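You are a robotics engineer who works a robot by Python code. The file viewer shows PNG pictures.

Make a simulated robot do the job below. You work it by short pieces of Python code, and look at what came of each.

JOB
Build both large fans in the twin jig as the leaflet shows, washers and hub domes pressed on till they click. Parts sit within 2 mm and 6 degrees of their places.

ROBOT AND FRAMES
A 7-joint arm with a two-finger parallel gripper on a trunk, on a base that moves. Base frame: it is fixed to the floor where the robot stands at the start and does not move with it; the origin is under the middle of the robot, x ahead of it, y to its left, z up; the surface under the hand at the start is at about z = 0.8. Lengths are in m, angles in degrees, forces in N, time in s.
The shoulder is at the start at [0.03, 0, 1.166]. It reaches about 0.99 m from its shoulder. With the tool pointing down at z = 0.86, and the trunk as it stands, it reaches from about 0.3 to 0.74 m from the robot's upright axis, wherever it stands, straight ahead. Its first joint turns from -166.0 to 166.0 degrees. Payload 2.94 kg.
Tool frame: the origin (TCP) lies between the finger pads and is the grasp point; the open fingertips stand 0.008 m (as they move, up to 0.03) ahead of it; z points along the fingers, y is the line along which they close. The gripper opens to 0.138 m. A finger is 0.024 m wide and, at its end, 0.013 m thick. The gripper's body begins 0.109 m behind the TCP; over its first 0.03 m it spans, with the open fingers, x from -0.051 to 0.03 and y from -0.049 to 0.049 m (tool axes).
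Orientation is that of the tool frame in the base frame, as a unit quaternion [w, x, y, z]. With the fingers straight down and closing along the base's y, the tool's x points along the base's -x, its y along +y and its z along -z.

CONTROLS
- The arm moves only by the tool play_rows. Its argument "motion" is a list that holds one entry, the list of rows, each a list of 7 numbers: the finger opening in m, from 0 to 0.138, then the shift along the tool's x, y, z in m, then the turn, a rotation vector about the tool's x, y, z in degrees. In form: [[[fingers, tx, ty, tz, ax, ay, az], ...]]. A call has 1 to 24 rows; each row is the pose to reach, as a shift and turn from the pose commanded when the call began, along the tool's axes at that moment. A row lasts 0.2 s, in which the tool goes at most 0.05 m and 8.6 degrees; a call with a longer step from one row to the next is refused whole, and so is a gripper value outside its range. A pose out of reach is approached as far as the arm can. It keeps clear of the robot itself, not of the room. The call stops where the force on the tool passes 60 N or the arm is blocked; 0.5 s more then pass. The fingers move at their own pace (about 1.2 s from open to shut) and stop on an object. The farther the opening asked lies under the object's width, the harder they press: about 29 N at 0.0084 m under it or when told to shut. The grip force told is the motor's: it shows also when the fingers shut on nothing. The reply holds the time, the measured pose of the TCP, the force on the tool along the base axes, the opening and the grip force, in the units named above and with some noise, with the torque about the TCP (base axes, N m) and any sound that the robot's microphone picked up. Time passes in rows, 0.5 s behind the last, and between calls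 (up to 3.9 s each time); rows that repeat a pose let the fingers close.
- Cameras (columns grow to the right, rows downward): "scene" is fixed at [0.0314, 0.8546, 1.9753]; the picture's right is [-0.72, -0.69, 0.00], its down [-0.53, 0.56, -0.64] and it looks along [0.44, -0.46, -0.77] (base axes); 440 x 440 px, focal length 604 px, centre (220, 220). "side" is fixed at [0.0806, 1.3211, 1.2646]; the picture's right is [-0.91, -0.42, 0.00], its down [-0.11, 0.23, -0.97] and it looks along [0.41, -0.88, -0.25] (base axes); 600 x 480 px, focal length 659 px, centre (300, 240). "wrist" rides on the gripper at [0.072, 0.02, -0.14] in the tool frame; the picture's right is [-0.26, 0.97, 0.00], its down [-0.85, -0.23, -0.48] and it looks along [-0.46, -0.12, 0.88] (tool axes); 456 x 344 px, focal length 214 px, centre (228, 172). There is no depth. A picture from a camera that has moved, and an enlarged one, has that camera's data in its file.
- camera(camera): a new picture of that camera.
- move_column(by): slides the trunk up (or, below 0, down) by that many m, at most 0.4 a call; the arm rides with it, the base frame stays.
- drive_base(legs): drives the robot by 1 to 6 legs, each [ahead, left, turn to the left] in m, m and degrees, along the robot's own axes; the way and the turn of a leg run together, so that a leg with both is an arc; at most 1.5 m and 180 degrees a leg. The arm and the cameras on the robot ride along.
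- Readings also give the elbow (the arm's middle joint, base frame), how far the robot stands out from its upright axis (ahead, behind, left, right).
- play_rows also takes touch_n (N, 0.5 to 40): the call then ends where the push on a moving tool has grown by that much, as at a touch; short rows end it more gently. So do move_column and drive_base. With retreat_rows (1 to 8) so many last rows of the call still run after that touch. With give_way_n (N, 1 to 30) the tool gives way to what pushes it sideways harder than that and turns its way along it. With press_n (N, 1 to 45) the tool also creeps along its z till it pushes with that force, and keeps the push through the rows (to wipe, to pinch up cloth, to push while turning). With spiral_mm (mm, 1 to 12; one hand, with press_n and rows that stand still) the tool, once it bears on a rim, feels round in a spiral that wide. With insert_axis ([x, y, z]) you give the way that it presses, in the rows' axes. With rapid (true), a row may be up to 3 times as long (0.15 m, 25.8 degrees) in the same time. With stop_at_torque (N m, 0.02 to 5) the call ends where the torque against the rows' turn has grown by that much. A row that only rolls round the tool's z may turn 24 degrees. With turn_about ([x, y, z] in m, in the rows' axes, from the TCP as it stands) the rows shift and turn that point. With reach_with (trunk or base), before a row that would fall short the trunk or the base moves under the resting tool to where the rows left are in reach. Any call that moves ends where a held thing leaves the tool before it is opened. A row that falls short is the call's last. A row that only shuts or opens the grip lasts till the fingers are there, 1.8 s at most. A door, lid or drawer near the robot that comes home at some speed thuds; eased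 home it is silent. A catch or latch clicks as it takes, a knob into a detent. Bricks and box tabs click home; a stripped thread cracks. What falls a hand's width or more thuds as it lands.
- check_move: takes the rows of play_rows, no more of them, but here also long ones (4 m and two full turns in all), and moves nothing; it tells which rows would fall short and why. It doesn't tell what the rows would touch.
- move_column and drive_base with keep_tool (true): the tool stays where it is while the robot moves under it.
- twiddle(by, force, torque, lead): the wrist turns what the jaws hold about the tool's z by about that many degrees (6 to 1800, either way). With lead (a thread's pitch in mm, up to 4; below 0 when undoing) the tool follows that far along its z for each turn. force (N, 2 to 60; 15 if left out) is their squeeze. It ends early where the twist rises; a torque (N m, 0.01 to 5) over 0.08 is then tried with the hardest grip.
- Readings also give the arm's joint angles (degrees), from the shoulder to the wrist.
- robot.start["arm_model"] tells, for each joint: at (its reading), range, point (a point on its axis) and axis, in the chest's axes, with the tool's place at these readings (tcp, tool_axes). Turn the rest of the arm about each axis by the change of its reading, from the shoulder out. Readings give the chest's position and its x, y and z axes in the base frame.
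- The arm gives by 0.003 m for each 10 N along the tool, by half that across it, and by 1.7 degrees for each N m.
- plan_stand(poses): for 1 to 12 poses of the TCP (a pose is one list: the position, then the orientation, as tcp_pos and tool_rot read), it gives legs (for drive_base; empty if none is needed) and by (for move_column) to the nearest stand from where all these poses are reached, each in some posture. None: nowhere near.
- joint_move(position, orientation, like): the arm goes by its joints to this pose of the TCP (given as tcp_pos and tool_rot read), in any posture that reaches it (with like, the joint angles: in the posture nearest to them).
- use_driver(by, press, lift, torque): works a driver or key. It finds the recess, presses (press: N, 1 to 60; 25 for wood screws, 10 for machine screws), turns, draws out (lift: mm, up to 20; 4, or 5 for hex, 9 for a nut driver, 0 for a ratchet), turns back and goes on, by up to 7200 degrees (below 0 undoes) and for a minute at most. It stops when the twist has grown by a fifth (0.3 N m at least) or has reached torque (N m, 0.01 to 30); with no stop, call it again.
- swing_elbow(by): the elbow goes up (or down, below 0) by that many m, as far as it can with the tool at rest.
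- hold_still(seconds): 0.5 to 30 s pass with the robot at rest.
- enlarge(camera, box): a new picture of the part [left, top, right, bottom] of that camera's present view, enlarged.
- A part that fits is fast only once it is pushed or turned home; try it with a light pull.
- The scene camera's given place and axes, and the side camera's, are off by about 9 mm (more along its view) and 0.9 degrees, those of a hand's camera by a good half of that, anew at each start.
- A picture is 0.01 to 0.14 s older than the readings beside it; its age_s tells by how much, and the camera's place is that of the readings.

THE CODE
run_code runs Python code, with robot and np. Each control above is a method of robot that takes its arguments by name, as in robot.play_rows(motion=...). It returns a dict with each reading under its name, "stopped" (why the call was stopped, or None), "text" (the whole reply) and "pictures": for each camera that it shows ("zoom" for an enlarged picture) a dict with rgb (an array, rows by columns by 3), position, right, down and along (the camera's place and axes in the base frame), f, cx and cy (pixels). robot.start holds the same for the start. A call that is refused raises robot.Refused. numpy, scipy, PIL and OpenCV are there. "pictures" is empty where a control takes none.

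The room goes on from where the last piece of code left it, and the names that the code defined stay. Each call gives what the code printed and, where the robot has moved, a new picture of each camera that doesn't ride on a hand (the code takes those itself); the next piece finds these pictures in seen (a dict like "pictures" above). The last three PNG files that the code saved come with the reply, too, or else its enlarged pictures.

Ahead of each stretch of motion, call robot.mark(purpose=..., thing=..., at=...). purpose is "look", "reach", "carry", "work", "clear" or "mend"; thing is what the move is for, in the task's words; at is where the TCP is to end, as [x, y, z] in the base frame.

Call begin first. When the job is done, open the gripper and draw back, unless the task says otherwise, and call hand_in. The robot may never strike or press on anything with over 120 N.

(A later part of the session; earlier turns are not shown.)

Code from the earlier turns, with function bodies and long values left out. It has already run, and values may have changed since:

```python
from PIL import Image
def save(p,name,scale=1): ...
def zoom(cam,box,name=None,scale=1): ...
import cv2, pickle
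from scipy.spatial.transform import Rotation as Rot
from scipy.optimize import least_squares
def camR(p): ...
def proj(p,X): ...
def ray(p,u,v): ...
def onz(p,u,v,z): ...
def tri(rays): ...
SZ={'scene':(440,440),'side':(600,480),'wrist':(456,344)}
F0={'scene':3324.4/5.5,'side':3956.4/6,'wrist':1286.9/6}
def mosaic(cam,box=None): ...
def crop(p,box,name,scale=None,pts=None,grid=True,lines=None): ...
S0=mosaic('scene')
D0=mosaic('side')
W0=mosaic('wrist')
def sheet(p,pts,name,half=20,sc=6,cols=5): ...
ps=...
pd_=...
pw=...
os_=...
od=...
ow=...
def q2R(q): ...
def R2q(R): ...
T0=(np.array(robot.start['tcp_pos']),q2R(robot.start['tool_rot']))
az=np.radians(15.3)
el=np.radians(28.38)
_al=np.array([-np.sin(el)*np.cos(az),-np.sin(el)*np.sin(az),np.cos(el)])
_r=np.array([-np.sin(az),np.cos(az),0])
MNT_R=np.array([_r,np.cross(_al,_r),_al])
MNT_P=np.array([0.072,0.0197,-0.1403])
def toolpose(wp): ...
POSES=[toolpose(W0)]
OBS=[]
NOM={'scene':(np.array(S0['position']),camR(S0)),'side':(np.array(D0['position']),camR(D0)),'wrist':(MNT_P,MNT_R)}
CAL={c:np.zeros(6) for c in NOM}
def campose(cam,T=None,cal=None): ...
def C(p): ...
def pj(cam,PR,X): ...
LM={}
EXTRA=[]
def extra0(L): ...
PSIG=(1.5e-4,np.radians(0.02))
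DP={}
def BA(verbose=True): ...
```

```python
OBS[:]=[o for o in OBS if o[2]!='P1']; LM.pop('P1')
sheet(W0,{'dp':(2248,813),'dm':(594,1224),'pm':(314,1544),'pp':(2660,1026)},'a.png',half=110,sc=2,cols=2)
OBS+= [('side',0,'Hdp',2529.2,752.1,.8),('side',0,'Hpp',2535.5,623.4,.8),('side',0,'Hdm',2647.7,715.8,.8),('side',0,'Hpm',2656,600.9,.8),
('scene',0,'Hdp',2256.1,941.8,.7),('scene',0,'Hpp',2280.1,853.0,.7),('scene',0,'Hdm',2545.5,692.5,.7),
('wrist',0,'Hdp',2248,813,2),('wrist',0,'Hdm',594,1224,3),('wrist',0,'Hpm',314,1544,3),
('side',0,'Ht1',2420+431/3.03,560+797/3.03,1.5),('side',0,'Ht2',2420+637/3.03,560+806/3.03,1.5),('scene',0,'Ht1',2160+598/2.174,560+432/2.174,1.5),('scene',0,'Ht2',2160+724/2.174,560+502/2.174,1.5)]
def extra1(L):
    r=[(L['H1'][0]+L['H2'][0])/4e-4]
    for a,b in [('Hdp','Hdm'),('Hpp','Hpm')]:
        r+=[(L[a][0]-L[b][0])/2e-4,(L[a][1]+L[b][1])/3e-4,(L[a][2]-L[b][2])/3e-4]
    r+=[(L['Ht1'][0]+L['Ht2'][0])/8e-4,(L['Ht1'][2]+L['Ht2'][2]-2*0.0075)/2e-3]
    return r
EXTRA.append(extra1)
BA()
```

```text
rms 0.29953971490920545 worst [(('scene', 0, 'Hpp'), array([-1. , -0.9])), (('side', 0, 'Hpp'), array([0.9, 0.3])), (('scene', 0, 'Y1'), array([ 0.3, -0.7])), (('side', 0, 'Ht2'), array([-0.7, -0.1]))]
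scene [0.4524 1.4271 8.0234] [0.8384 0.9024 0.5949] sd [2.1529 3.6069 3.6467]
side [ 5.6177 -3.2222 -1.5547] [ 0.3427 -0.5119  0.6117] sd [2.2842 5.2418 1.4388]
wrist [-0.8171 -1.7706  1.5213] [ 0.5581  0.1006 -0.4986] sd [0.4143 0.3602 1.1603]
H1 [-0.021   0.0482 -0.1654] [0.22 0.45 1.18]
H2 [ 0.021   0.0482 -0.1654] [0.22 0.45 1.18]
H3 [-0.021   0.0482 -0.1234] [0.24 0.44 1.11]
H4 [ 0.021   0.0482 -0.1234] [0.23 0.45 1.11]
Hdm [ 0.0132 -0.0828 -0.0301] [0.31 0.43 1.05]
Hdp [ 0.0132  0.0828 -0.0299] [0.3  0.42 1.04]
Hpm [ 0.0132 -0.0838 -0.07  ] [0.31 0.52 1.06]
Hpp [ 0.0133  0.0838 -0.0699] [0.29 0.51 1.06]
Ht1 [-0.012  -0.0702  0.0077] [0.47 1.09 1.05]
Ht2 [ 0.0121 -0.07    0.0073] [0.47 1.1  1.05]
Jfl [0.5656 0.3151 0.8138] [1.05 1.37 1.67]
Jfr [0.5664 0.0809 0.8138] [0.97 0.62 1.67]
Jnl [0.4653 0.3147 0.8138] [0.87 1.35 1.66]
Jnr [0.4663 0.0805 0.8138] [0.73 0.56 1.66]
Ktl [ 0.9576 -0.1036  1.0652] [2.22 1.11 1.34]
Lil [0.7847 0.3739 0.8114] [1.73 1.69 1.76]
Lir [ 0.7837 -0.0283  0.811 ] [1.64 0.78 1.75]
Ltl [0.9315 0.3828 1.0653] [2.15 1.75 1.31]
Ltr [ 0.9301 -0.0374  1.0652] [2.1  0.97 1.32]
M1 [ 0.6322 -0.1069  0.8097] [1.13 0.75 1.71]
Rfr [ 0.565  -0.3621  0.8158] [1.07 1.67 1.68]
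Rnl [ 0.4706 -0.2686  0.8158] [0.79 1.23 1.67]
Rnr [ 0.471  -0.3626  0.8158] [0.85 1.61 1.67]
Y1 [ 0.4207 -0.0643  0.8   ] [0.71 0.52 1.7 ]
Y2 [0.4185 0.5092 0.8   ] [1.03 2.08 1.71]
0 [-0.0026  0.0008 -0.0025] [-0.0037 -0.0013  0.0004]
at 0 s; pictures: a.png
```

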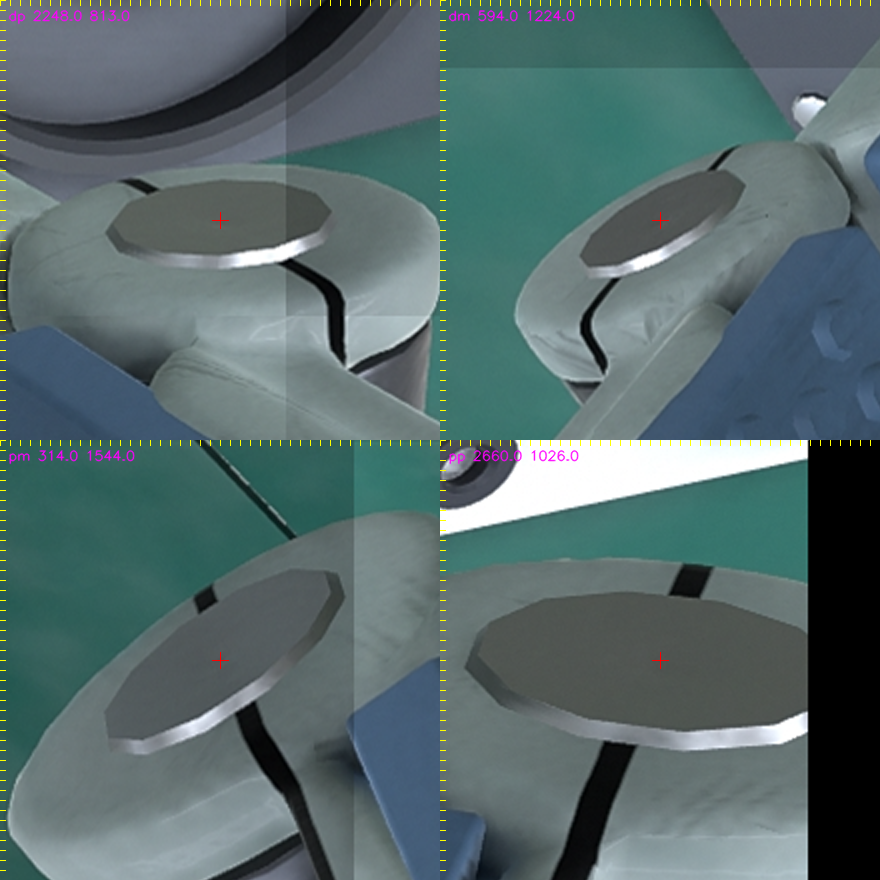

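```python
from scipy.ndimage import map_coordinates, gaussian_filter1d
EZ=np.array([0,0,1.])
def circ(p,c,r,mode='all',n=EZ,N=60):
    c=np.array(c,float); n=np.array(n,float)/np.linalg.norm(n)
    a=p['position']-c; a=a-n*(a@n); a/=np.linalg.norm(a); b=np.cross(n,a)
    lo,hi={'all':(-180,180),'front':(-80,80),'back':(100,260)}.get(mode,mode) if isinstance(mode,str) else mode
    t=np.radians(np.linspace(lo,hi,max(6,int(N*(hi-lo)/360))))
    return c+r*(np.outer(np.cos(t),a)+np.outer(np.sin(t),b))
def sil(p,c,r,h0,h1,n=EZ,N=12,sides=(-1,1)):
    c=np.array(c,float); n=np.array(n,float)/np.linalg.norm(n)
    a=p['position']-c; a=a-n*(a@n); d=np.linalg.norm(a); a/=d; b=np.cross(n,a); th=np.arccos(r/d)
    return [c+r*(np.cos(th)*a+s*np.sin(th)*b)+np.outer(np.linspace(h0,h1,N),n) for s in sides]
def edges(p,uv,w,sig=0.8):
    t=np.gradient(uv,axis=0); t/=np.linalg.norm(t,axis=1)[:,None]+1e-12; nr=np.stack([t[:,1],-t[:,0]],1)
    s=np.arange(-w-2,w+2.01,0.25)
    prof=0
    x0,y0=np.maximum(0,(uv.min(0)-w-10).astype(int)); x1,y1=(uv.max(0)+w+10).astype(int)
    sub=np.sqrt(p['rgb'][y0:y1,x0:x1].astype(float)+4)*16
    for k in (-1,0,1):
        P=uv[:,None,:]+s[None,:,None]*nr[:,None,:]+k*t[:,None,:]-0.5-(x0,y0)
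        prof=prof+np.stack([map_coordinates(sub[:,:,c],[P[...,1],P[...,0]],order=1,mode='nearest') for c in range(3)],-1)/3
    g=np.linalg.norm(gaussian_filter1d(prof,sig/0.25,axis=1,order=1),axis=-1)*4
    g=g*(np.abs(s)<=w)*np.exp(-0.5*(s/(1.5*w))**2*0.5)
    i=g.argmax(1); return uv+s[i][:,None]*nr,nr,(g.max(1)>3)&(np.abs(s[i])<w-0.01)
def edgefit(model,x0,ws=(6,4,2.5,2),prior=None,show=None,pad=25,quiet=False):
    x=np.array(x0,float)
    for w in ws:
        E=[edges(p,proj(p,X),w*p.get('ws',1)) for p,X in model(x)]
        def res(x):
            r=[(((proj(p,X)-e[0])*e[1]).sum(1))[e[2]]/p.get('ws',1) for (p,X),e in zip(model(x),E)]
            if prior: r.append(np.array(prior(x)))
            return np.concatenate(r)
        s=least_squares(res,x,x_scale=1e-3,loss='cauchy',f_scale=max(0.5,w/4)); x=s.x
    if len(ws) and not quiet: print('fit',x,'med|r| %.2f n %d'%(np.median(np.abs(s.fun)),len(s.fun)))
    if show: overlay(model(x),show,pad)
    return x
def overlay(cur,name,pad=25,size=520):
    vs=[]
    for p,X in cur:
        if not any(p is q for q in vs): vs.append(p)
    ims=[]
    for p in vs:
        uv=np.vstack([proj(p,X) for q,X in cur if q is p]); c=(uv.min(0)+uv.max(0))/2; h=(uv.max(0)-uv.min(0)).max()/2+pad
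        im=crop(p,[c[0]-h,c[1]-h,c[0]+h,c[1]+h],None,size/(2*h),uv,grid=False); o=np.zeros((size,size,3),np.uint8); im=im[:size,:size]; o[:im.shape[0],:im.shape[1]]=im; ims.append(o)
    im=np.hstack(ims)
    if isinstance(name,list): name.append(im)
    else: Image.fromarray(im).save(name)
def stack(ims,name):
    ims=[i for i in ims if i is not None]
    w=max(i.shape[1] for i in ims); Image.fromarray(np.vstack([np.pad(i,((0,0),(0,w-i.shape[1]),(0,0))) for i in ims])).save(name)
s0,d0,w0=C(S0),C(D0),C(W0)
def T2(a,b): return tri([ray(s0,*a),ray(d0,*b)])
for k,a,b in [('impL',(541,1714),(726,1905)),('impR',(2275,577),(2203,1248)),('hL',(1213,1339),(1434,1658)),('hR',(1567,1157),(1752,1541)),('nL',(1545,1657),(1942,1871)),('nR',(1750,1476),(2079,1752)),
 ('sp1',(1036,1641),(1316,1947)),('b1',(1108,1664),(1421,1932)),('w1',(1148,1736),(1505,1969)),('b2',(1200,1809),(1607,1998)),('w2',(1044,1819),(1411,2033)),('sp2',(1296,1897),(1766,2043)),('d1',(945,1720),(1245,1966)),('d2',(1161,1927),(1625,2048))]:
    print(k,T2(a,b))
```

```text
impL (array([0.7322, 0.5596, 0.8791]), [np.float64(0.0005112327084401421), np.float64(0.000511232708440148)])
impR (array([ 0.657 , -0.3924,  0.8789]), [np.float64(0.0002170005752366187), np.float64(0.00021700057523670394)])
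hL (array([0.6916, 0.263 , 0.8657]), [np.float64(0.000209106736401712), np.float64(0.00020910673640209802)])
hR (array([0.6575, 0.0948, 0.8652]), [np.float64(0.0005342479390137139), np.float64(0.0005342479390139461)])
nL (array([0.516 , 0.258 , 0.8212]), [np.float64(4.365639537350348e-05), np.float64(4.365639537372404e-05)])
nR (array([0.516 , 0.1385, 0.8222]), [np.float64(0.00012405989886141673), np.float64(0.0001240598988616325)])
sp1 (array([0.6611, 0.3884, 0.8178]), [np.float64(0.0003350898348412159), np.float64(0.0003350898348412145)])
b1 (array([0.6307, 0.3789, 0.8244]), [np.float64(3.217336347293224e-05), np.float64(3.217336347255283e-05)])
w1 (array([0.597 , 0.3898, 0.8231]), [np.float64(9.04122403498948e-05), np.float64(9.041224035004529e-05)])
b2 (array([0.5596, 0.3986, 0.8245]), [np.float64(9.368925893999826e-05), np.float64(9.368925893980031e-05)])
w2 (array([0.5981, 0.4416, 0.8233]), [np.float64(8.625277341898288e-05), np.float64(8.625277341900496e-05)])
sp2 (array([0.5103, 0.398 , 0.8201]), [np.float64(0.00016649211999740095), np.float64(0.0001664921199974305)])
d1 (array([0.6507, 0.4426, 0.8338]), [np.float64(0.00013916642444987263), np.float64(0.00013916642445016648)])
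d2 (array([0.53  , 0.4459, 0.8338]), [np.float64(0.00021795639327769627), np.float64(0.00021795639327782765)])
at 0 s; pictures: none, as the robot has not moved
```

```python
G={}
def m_nest(x,vs=None):
    cx,cy,zt,ro,ri,zi,Ro,Ri,zT,zI,zb=x; out=[]
    for p in vs or (s0,d0):
        out+=[(p,circ(p,[cx,cy,zt],ro,'front')),(p,circ(p,[cx,cy,zi],ri,'back')),(p,circ(p,[cx,cy,zT],Ro,'front',N=150)),(p,circ(p,[cx,cy,zI],Ri,'back',N=150)),
              (p,circ(p,[cx,cy,zb],Ro,'front',N=150)),(p,circ(p,[cx,cy,zb],Ri,(110,250),N=150))]
        if p['cam']!='side': out+=[(p,circ(p,[cx,cy,zb],ro,'front')),(p,circ(p,[cx,cy,zb],ri,(120,240)))]
    return out
ims=[]
for k,c in [('nL',(0.516,0.2578)),('nR',(0.516,0.138))]:
    G[k]=edgefit(m_nest,[*c,0.822,0.0175,0.0125,0.820,0.05,0.045,0.823,0.821,0.812],ws=(8,6,4,2.5),show=ims)
stack(ims,'a.png')
def m_hous(x,vs=None):
    cx,cy,zt,R,Ri,ro,ri,zb=x; out=[]
    for p in vs or (s0,d0):
        out+=[(p,X) for X in sil(p,[cx,cy,zb],R,0.01,0.058,N=25)]
        out+=[(p,circ(p,[cx,cy,zt],Ri,'all',N=120)),(p,circ(p,[cx,cy,zt],ro,'all')),(p,circ(p,[cx,cy,zt-0.001],R,'back',N=120)),(p,circ(p,[cx,cy,zb],R,'front',N=120))]
        if p['cam']!='side': out+=[(p,circ(p,[cx,cy,zt-0.001],ri,'back'))]
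    return out
ims=[]
for k,c in [('hL',(0.6916,0.263)),('hR',(0.6575,0.0948))]:
    G[k]=edgefit(m_hous,[*c,0.865,0.042,0.039,0.019,0.016,0.80],ws=(8,6,4,2.5),show=ims)
stack(ims,'b.png')
def m_imp(x,vs=None):
    cx,cy,zt,rs,zh,rh,rb,zb=x; out=[]
    for p in vs or (s0,d0):
        out+=[(p,X) for X in sil(p,[cx,cy,zh],rs,0.003,0.03)]
        out+=[(p,circ(p,[cx,cy,zh],rh,'all'))]
        if p['cam']=='side':
            out+=[(p,X) for X in sil(p,[cx,cy,zb],rb,0.002,0.007)]+[(p,circ(p,[cx,cy,zb],rb,'front')),(p,circ(p,[cx,cy,zt],rs-0.0015,(140,220)))]
    return out
ims=[]
for k,c in [('iL',(0.7322,0.5596)),('iR',(0.657,-0.3924))]:
    G[k]=edgefit(m_imp,[*c,0.879,0.004,0.84,0.017,0.012,0.801],ws=(8,6,4,2.5),show=ims,pad=50)
stack(ims,'c.png')
```

```text
fit [0.5156 0.2579 0.8218 0.017  0.0123 0.8203 0.048  0.0425 0.8238 0.8218 0.8119] med|r| 0.01 n 662
fit [0.5161 0.1379 0.8218 0.017  0.0123 0.8203 0.048  0.0425 0.8238 0.8218 0.8119] med|r| 0.04 n 648
Traceback (most recent call last):
  File "code15", line 13, in <module>
    stack(ims,'a.png')
    ~~~~~^^^^^^^^^^^^^
  File "code14", line 51, in stack
    w=max(i.shape[1] for i in ims); Image.fromarray(np.vstack([np.pad(i,((0,0),(0,w-i.shape[1]),(0,0))) for i in ims])).save(name)
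ValueError: max() iterable argument is empty
at 0 s; pictures: none, as the robot has not moved
```

```python
def edgefit(model,x0,ws=(6,4,2.5,2),prior=None,show=None,pad=25,quiet=False):
    x=np.array(x0,float)
    for w in ws:
        E=[edges(p,proj(p,X),w*p.get('ws',1)) for p,X in model(x)]
        def res(x):
            r=[(((proj(p,X)-e[0])*e[1]).sum(1))[e[2]]/p.get('ws',1) for (p,X),e in zip(model(x),E)]
            if prior: r.append(np.array(prior(x)))
            return np.concatenate(r)
        s=least_squares(res,x,x_scale=1e-3,loss='soft_l1',f_scale=max(0.5,w/4)); x=s.x
    if len(ws) and not quiet: print('fit',x,'med|r| %.2f n %d'%(np.median(np.abs(s.fun)),len(s.fun)))
    if show is not None: overlay(model(x),show,pad)
    return x
ims=[]
for k in ['nL','nR']:
    G[k]=edgefit(m_nest,G[k],ws=(3,2.5),show=ims)
stack(ims,'a.png')
def m_hous(x,vs=None):
    cx,cy,zt,R,Ri,ro,ri,zb=x; out=[]
    for p in vs or (s0,d0):
        out+=[(p,X) for X in sil(p,[cx,cy,zb],R,0.01,0.058,N=25)]
        out+=[(p,circ(p,[cx,cy,zt],Ri,'all',N=120)),(p,circ(p,[cx,cy,zt],ro,'all')),(p,circ(p,[cx,cy,zt-0.001],R,'back',N=120)),(p,circ(p,[cx,cy,zb],R,'front',N=120))]
        if p['cam']!='side': out+=[(p,circ(p,[cx,cy,zt-0.001],ri,'back'))]
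    return out
ims=[]
for k,c in [('hL',(0.6916,0.263)),('hR',(0.6575,0.0948))]:
    G[k]=edgefit(m_hous,[*c,0.865,0.042,0.039,0.019,0.016,0.80],ws=(8,6,4,2.5),show=ims)
stack(ims,'b.png')
def m_imp(x,vs=None):
    cx,cy,zt,rs,zh,rh,rb,zb=x; out=[]
    for p in vs or (s0,d0):
        out+=[(p,X) for X in sil(p,[cx,cy,zh],rs,0.003,0.03)]
        out+=[(p,circ(p,[cx,cy,zh],rh,'all'))]
        if p['cam']=='side':
            out+=[(p,X) for X in sil(p,[cx,cy,zb],rb,0.002,0.007)]+[(p,circ(p,[cx,cy,zb],rb,'front')),(p,circ(p,[cx,cy,zt],rs-0.0015,(140,220)))]
    return out
ims=[]
for k,c in [('iL',(0.7322,0.5596)),('iR',(0.657,-0.3924))]:
    G[k]=edgefit(m_imp,[*c,0.879,0.004,0.84,0.017,0.012,0.801],ws=(8,6,4,2.5),show=ims,pad=50)
stack(ims,'c.png')
```

```text
fit [0.5156 0.2579 0.8218 0.017  0.0123 0.8203 0.048  0.0425 0.8238 0.8218 0.8119] med|r| 0.01 n 662
fit [0.5161 0.1378 0.8218 0.017  0.0123 0.8203 0.048  0.0425 0.8238 0.8218 0.8119] med|r| 0.01 n 649
fit [0.6927 0.2617 0.8648 0.042  0.0403 0.019  0.0158 0.8004] med|r| 0.50 n 632
fit [0.6588 0.0928 0.8647 0.0421 0.0403 0.0191 0.0158 0.8004] med|r| 0.48 n 643
fit [0.7336 0.5591 0.8781 0.004  0.8398 0.0181 0.0121 0.8012] med|r| 0.14 n 207
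fit [ 0.6567 -0.3937  0.879   0.0039  0.8398  0.018   0.0121  0.8012] med|r| 0.13 n 221
at 0 s; pictures: a.png, b.png, c.png
```

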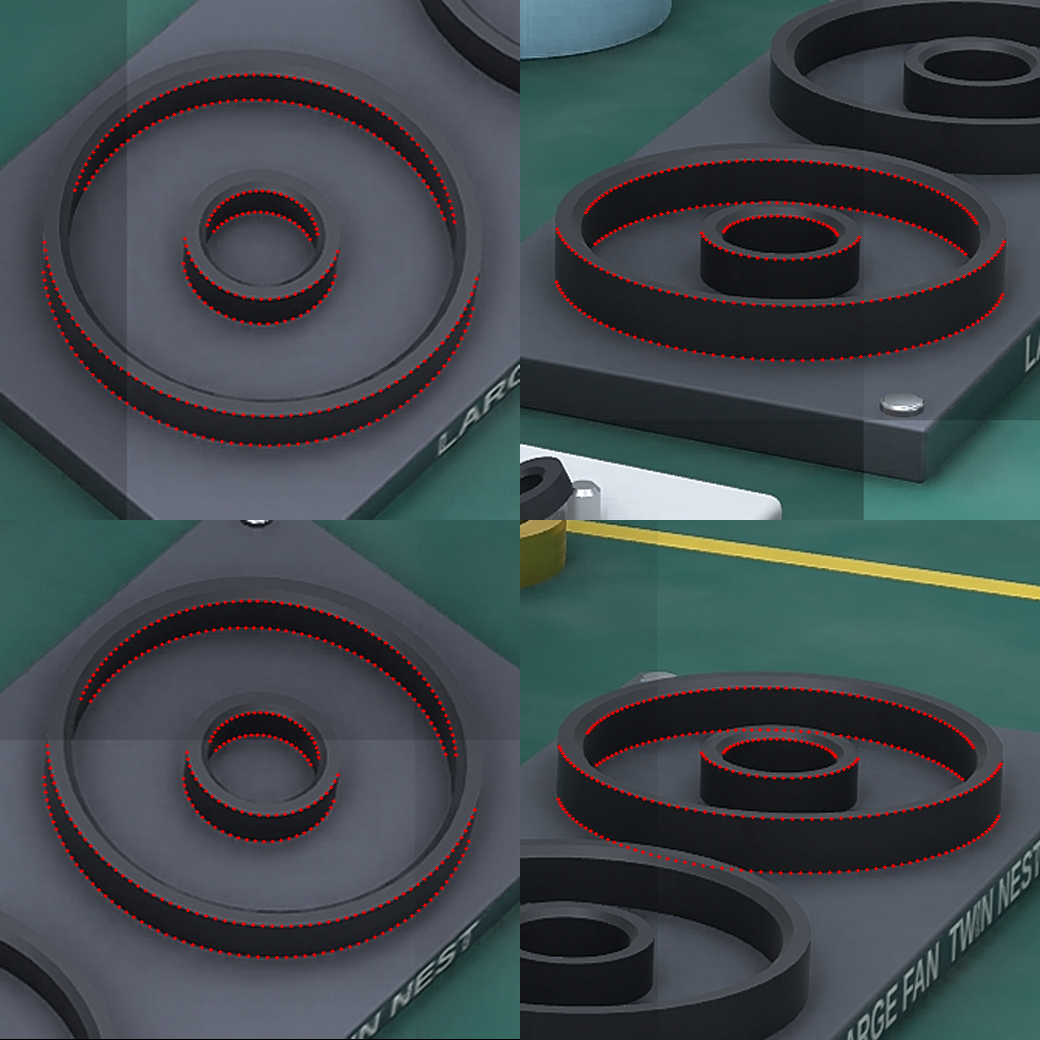

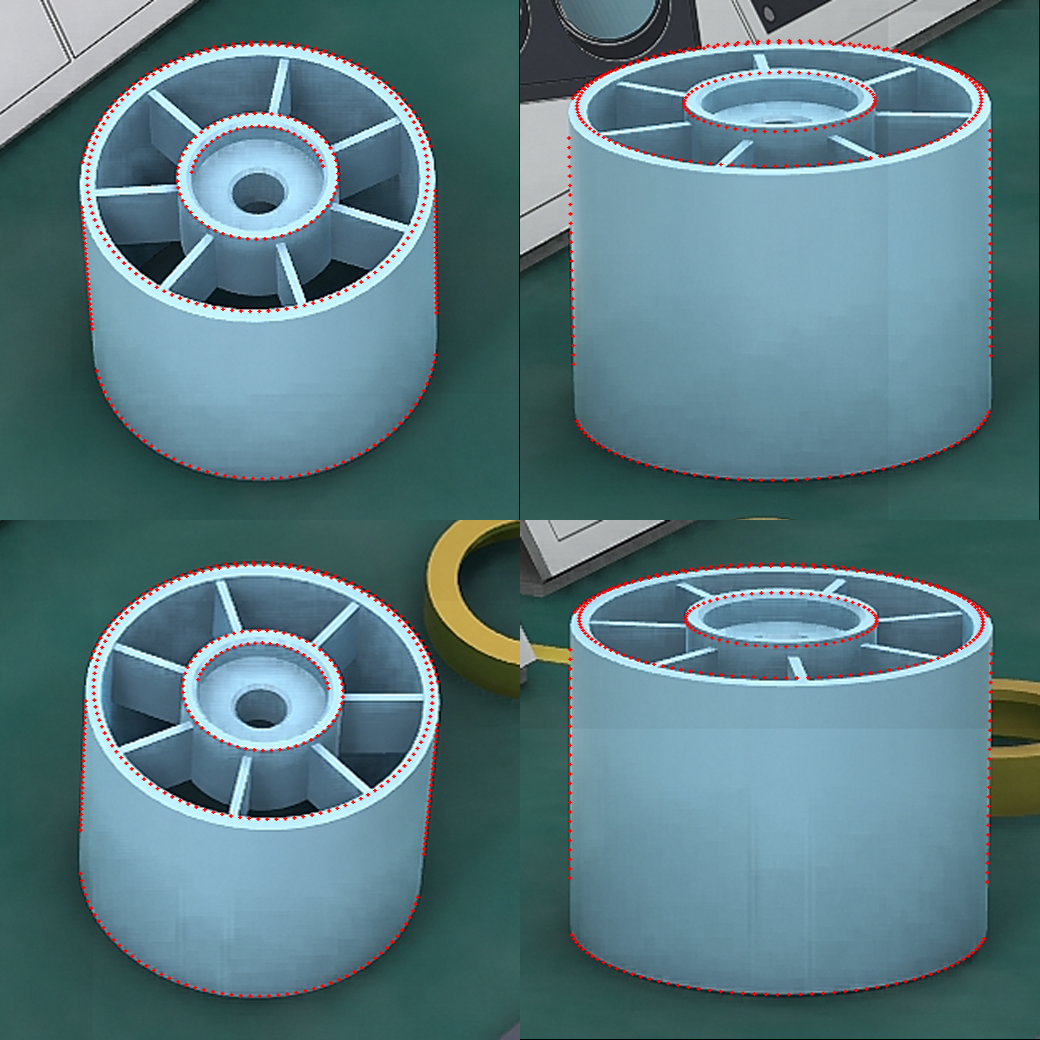

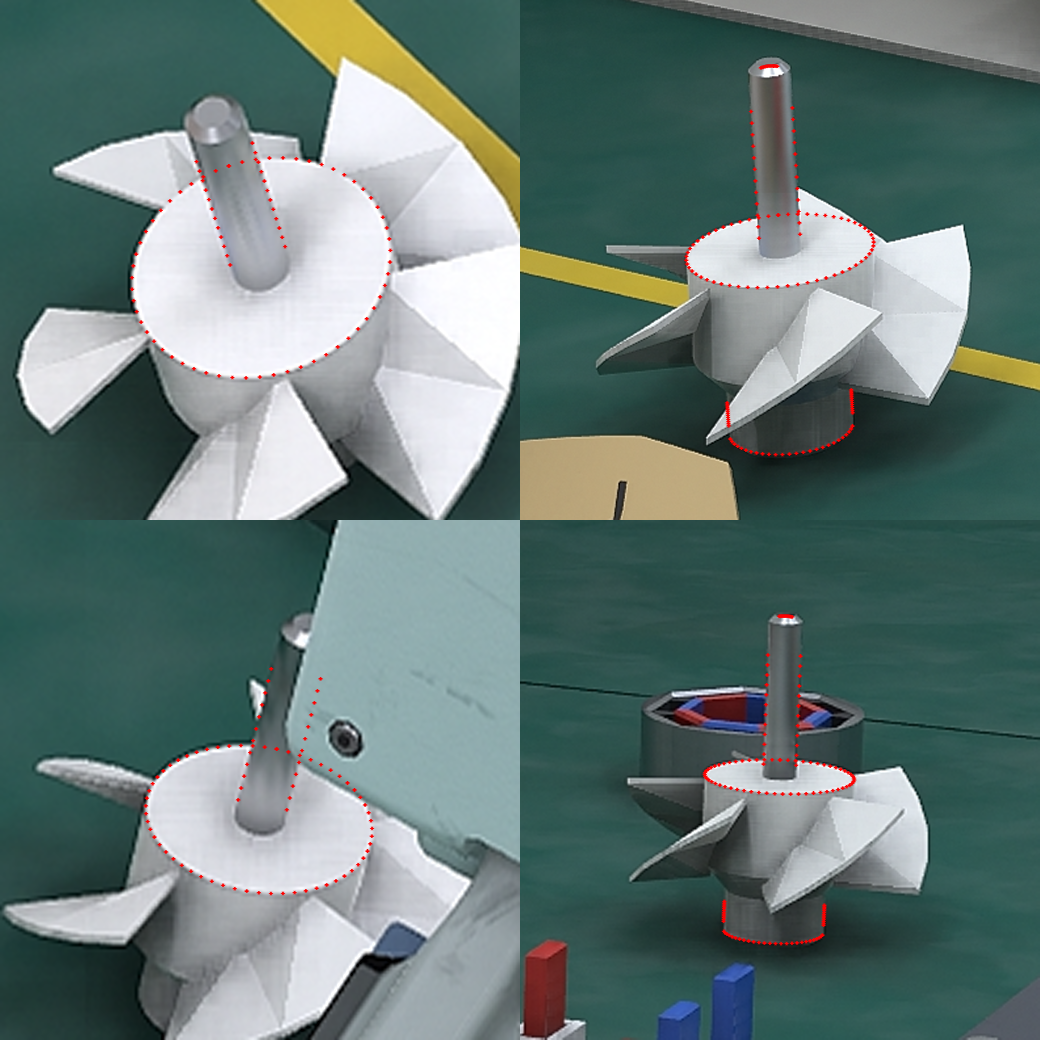

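```python
def m_hous(x,vs=None):
    cx,cy,zt,R,Ri,ro,ri,zb,zf,rh,zc=x; out=[]
    for p in vs or (s0,d0):
        out+=[(p,X) for X in sil(p,[cx,cy,zb],R,0.01,0.058,N=25)]
        out+=[(p,circ(p,[cx,cy,zt],Ri,'all',N=120)),(p,circ(p,[cx,cy,zt],ro,'all')),(p,circ(p,[cx,cy,zt],R,'back',N=120)),(p,circ(p,[cx,cy,zb],R,'front',N=120))]
        out+=[(p,circ(p,[cx,cy,zt-0.001],ri,(120,240))),(p,circ(p,[cx,cy,zf],ri,(130,230)))]
        if p['cam']!='side': out+=[(p,circ(p,[cx,cy,zc],rh,'all',N=40))]
    return out
ims=[]
for k in ['hL','hR']:
    G[k]=edgefit(m_hous,[*G[k][:2],0.8645,0.042,0.0388,0.019,0.016,0.8004,0.859,0.0063,0.858],ws=(3,2.5,2),show=ims)
stack(ims,'a.png')
def m_ring(x,vs=None):
    cx,cy,zt,R,zb,ri,zi=x; out=[]
    for p in vs or (s0,d0):
        out+=[(p,circ(p,[cx,cy,zt],R,'all')),(p,circ(p,[cx,cy,zb],R,'front'))]
        out+=[(p,circ(p,[cx,cy,zi],ri,'back' if p['cam']=='side' else 'all',N=30))]
    return out
ims=[]
for k,c,R,t in [('s1',(0.6611,0.3884,0.8178),0.008,0.005),('b1',(0.6307,0.3789,0.8244),0.009,0.005),('b2',(0.5596,0.3986,0.8245),0.009,0.005),('w1',(0.597,0.3898,0.8231),0.009,0.004),('w2',(0.5981,0.4416,0.8233),0.009,0.004)]:
    G[k]=edgefit(m_ring,[*c,R,c[2]-t,0.0042,c[2]-0.0008],ws=(4,3,2.5,2),show=ims,pad=15)
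def m_dome(x,vs=None):
    cx,cy,zt,R,zb,rt=x; out=[]
    for p in vs or (s0,d0):
        out+=[(p,circ(p,[cx,cy,zt],rt,'front')),(p,circ(p,[cx,cy,zb],R,'front'))]+[(p,X) for X in sil(p,[cx,cy,zb],R,0.002,0.018)]
    return out
for k,c in [('d1',(0.6507,0.4426)),('d2',(0.53,0.4459))]:
    G[k]=edgefit(m_dome,[*c,0.8338,0.015,0.812,0.0145],ws=(4,3,2.5,2),show=ims,pad=15)
ims=[cv2.resize(i,None,fx=.6,fy=.6,interpolation=cv2.INTER_AREA) for i in ims]+[np.zeros((312,624,3),np.uint8)]
stack([np.hstack(ims[i:i+2]) for i in range(0,8,2)],'b.png')
stack([np.hstack([crop(s0,[1250,1850,1360,1960],None,5),crop(d0,[1720,1995,1830,2105],None,5)]),np.hstack([crop(w0,[2620,450,2730,560],None,5),crop(w0,[2595,595,2705,705],None,5)])],'c.png')
```

```text
fit [0.6923 0.2622 0.8638 0.042  0.0384 0.019  0.0166 0.8007 0.8594 0.0062 0.8587] med|r| 0.05 n 712
fit [0.6584 0.0934 0.8638 0.0421 0.0384 0.019  0.0167 0.8007 0.8593 0.0062 0.8587] med|r| 0.11 n 690
fit [0.6621 0.3879 0.8168 0.0085 0.8119 0.0041 0.8157] med|r| 0.05 n 183
fit [0.6305 0.3792 0.8248 0.01   0.8198 0.0044 0.8242] med|r| 0.03 n 208
fit [0.5596 0.3986 0.8248 0.01   0.8198 0.0044 0.8242] med|r| 0.09 n 194
fit [0.5968 0.3898 0.8238 0.0098 0.8198 0.0043 0.8229] med|r| 0.02 n 210
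fit [0.5981 0.4418 0.8238 0.0098 0.8198 0.0043 0.8229] med|r| 0.03 n 212
fit [0.6501 0.4431 0.8353 0.0154 0.8119 0.0149] med|r| 0.26 n 144
fit [0.5295 0.4466 0.8353 0.0154 0.8121 0.0148] med|r| 0.18 n 147
at 0 s; pictures: a.png, b.png, c.png
```

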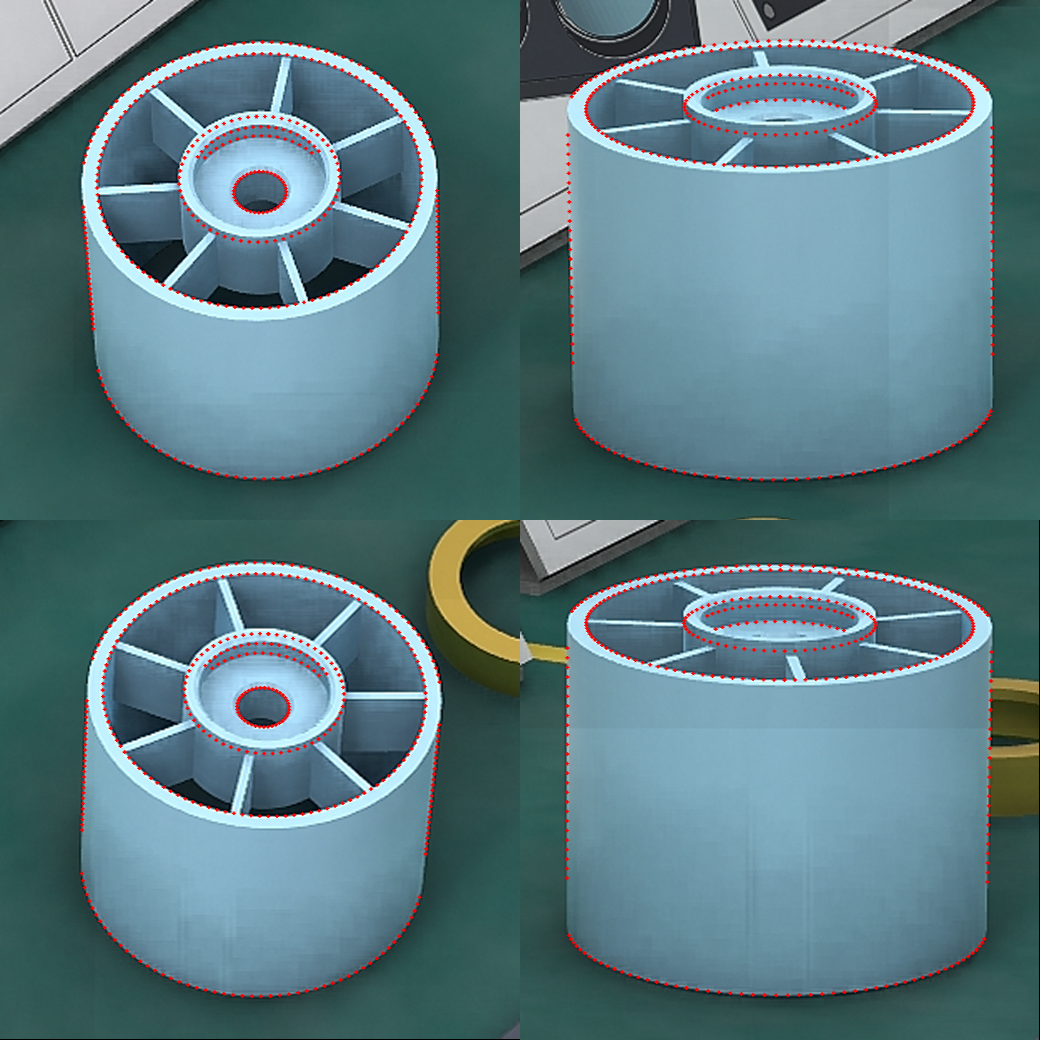

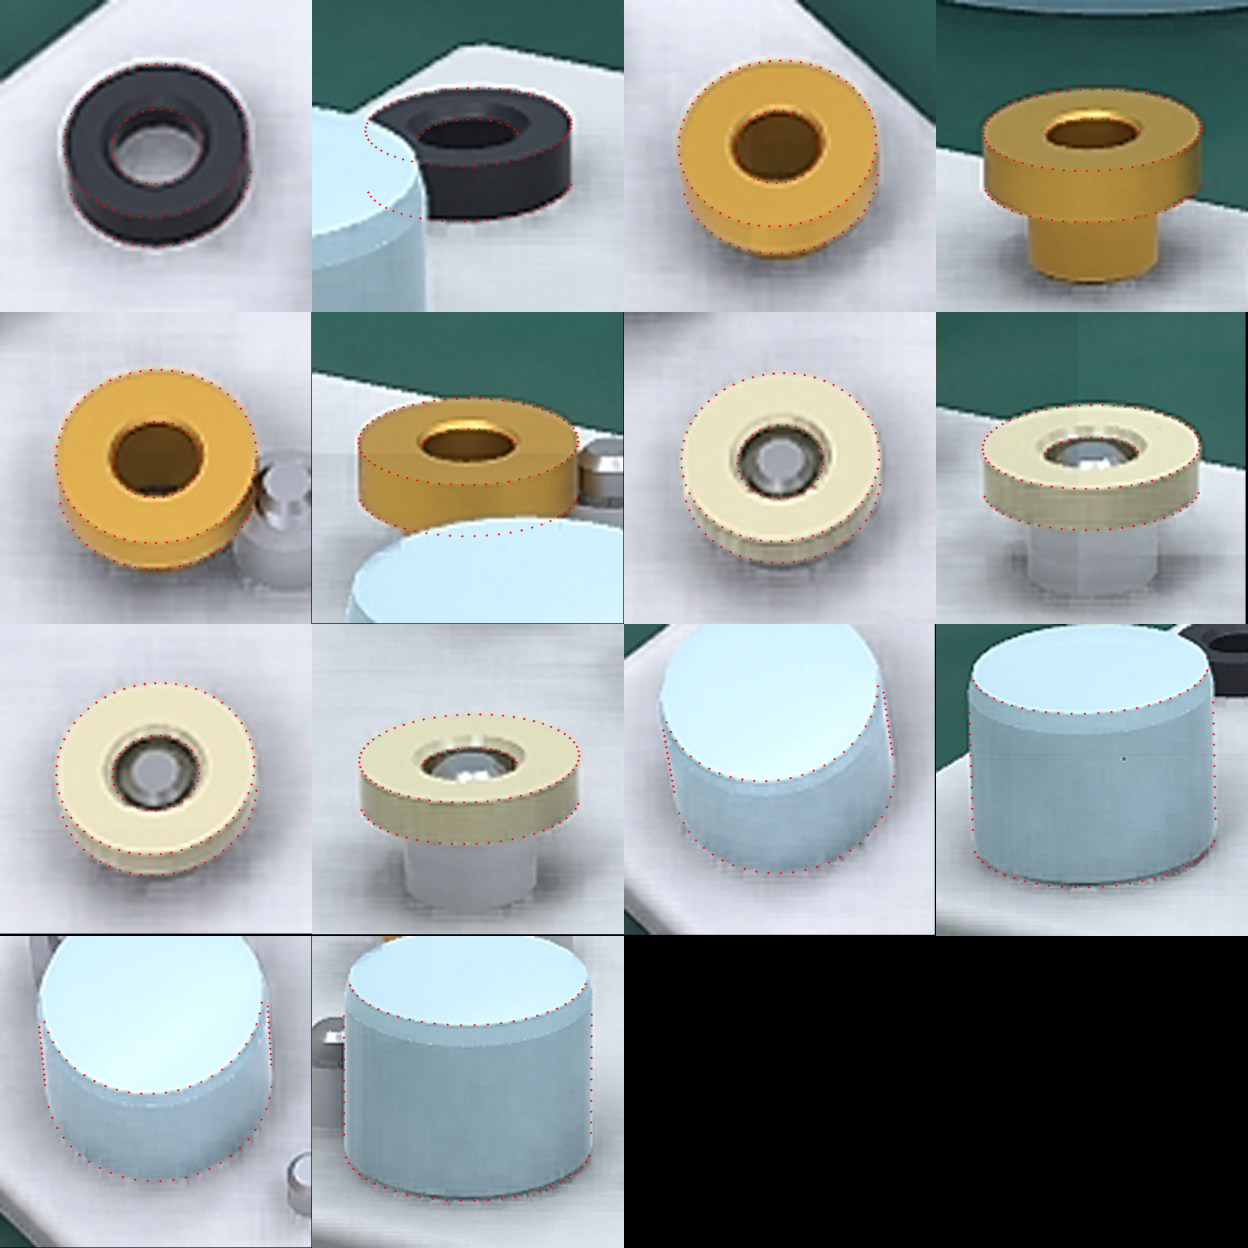

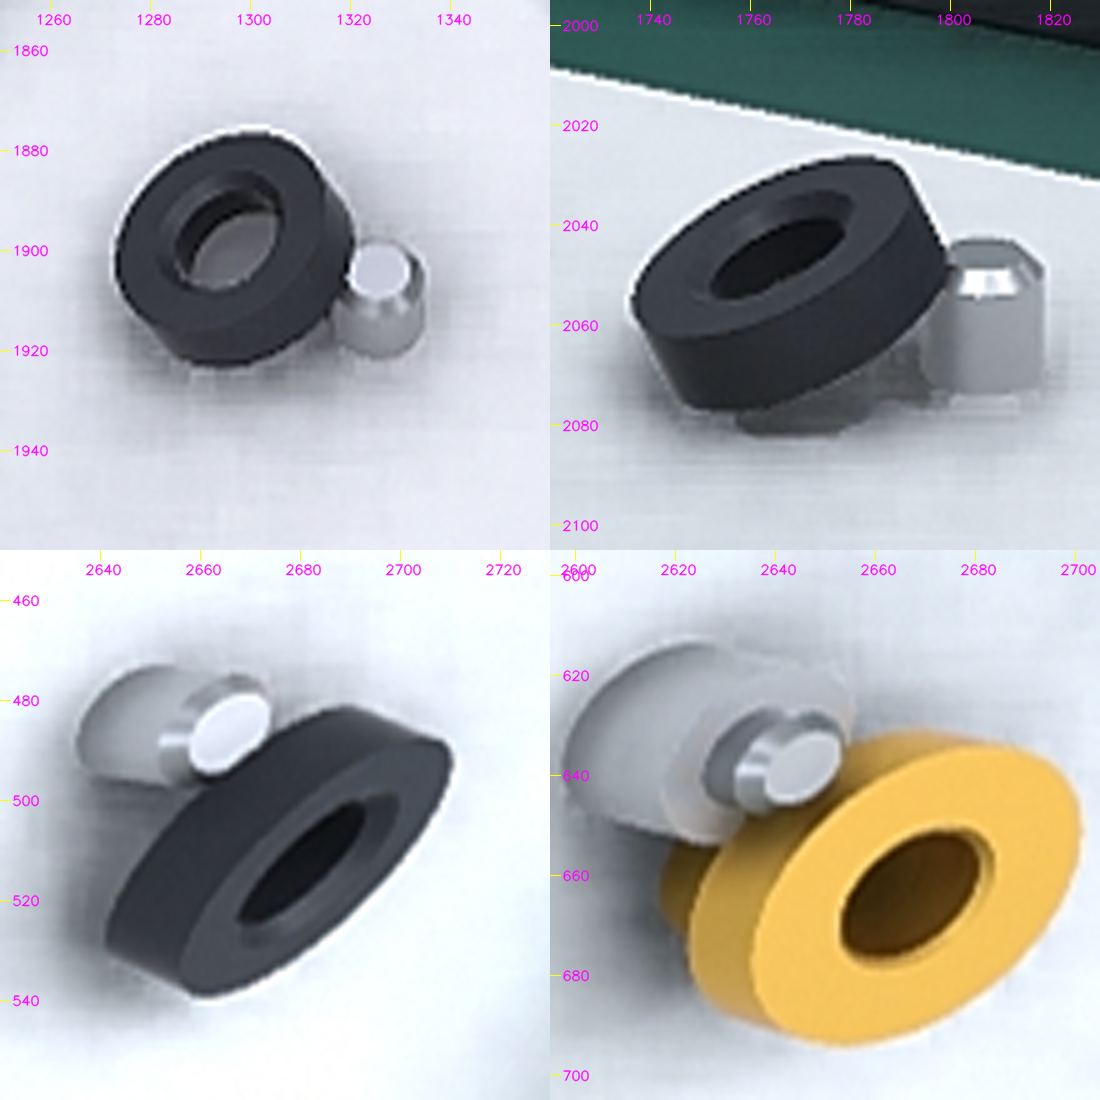

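```python
def nvec(a,b): n=np.array([a,b,1.]); return n/np.linalg.norm(n)
def m_tring(x,vs=None,R=0.0085,t=0.005,ri=0.0041):
    c=x[:3]; n=nvec(x[3]*100,x[4]*100); out=[]
    for p in vs or (s0,d0,w0):
        out+=[(p,circ(p,c+n*t/2,R,'all',n)),(p,circ(p,c-n*t/2,R,'front',n))]
    return out
ims=[]
G['s2']=edgefit(m_tring,[0.5093,0.398,0.8178,0.004,0.001],ws=(6,4,3,2),show=ims,pad=15); stack(ims,'a.png')
n=nvec(*G['s2'][3:]*100); print('tilt',np.degrees(np.arccos(n[2])),'azim',np.degrees(np.arctan2(n[1],n[0])))
print('peg s2',T2((1326,1904),(1806,2046)))
sheet(S0,{'pb':(1236,1818),'pd':(1133,1900),'ps':(1221,1994)},'p1.png',half=30,cols=3); sheet(D0,{'pb':(1653,2000),'pd':(1561,2066),'ps':(1721,2116)},'p2.png',half=30,cols=3)
stack(ims+[np.array(Image.open('p1.png')),np.array(Image.open('p2.png'))],'a.png')
print('peg b2',T2((1236,1818),(1653,2000)),'peg d2',T2((1133,1900),(1561,2066)),'peg',T2((1221,1994),(1721,2116)))
# rectify leaflet
o=LM['Lir']; ex=LM['Lir']-LM['Lil']; ex/=np.linalg.norm(ex); ey=LM['Ltr']-LM['Lir']; ey-=ex*(ey@ex); ey/=np.linalg.norm(ey)
def rect(p,o,ex,ey,xr,yr,res):
    xs=np.arange(xr[0],xr[1],res); ys=np.arange(yr[1],yr[0],-res)
    X=o+xs[None,:,None]*ex+ys[:,None,None]*ey; uv=proj(p,X.reshape(-1,3)).reshape(len(ys),len(xs),2).astype(np.float32)-0.5
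    return cv2.remap(p['rgb'],uv[...,0],uv[...,1],cv2.INTER_CUBIC)
stack([rect(s0,o,ex,ey,(-0.135,0),(0,0.085),0.00012),rect(w0,o,ex,ey,(-0.135,0),(0,0.085),0.00012)],'b.png')
stack([rect(s0,o,ex,ey,(-0.41,0.005),(0,0.29),0.00026)],'c.png')
```

```text
fit [0.51   0.3978 0.8176 0.004  0.0026] med|r| 0.25 n 248
tilt 25.442367922545408 azim 32.465317785810505
peg s2 (array([0.5011, 0.3917, 0.8185]), [np.float64(0.00010729460330697409), np.float64(0.00010729460330699166)])
peg b2 (array([0.5484, 0.3914, 0.8232]), [np.float64(0.0002639562731020644), np.float64(0.00026395627310196414)]) peg d2 (array([0.5508, 0.4416, 0.8226]), [np.float64(0.0004717586641104666), np.float64(0.00047175866411055845)]) peg (array([0.5019, 0.4443, 0.819 ]), [np.float64(0.00016426919324678035), np.float64(0.00016426919324683735)])
at 0 s; pictures: a.png, b.png, c.png
```

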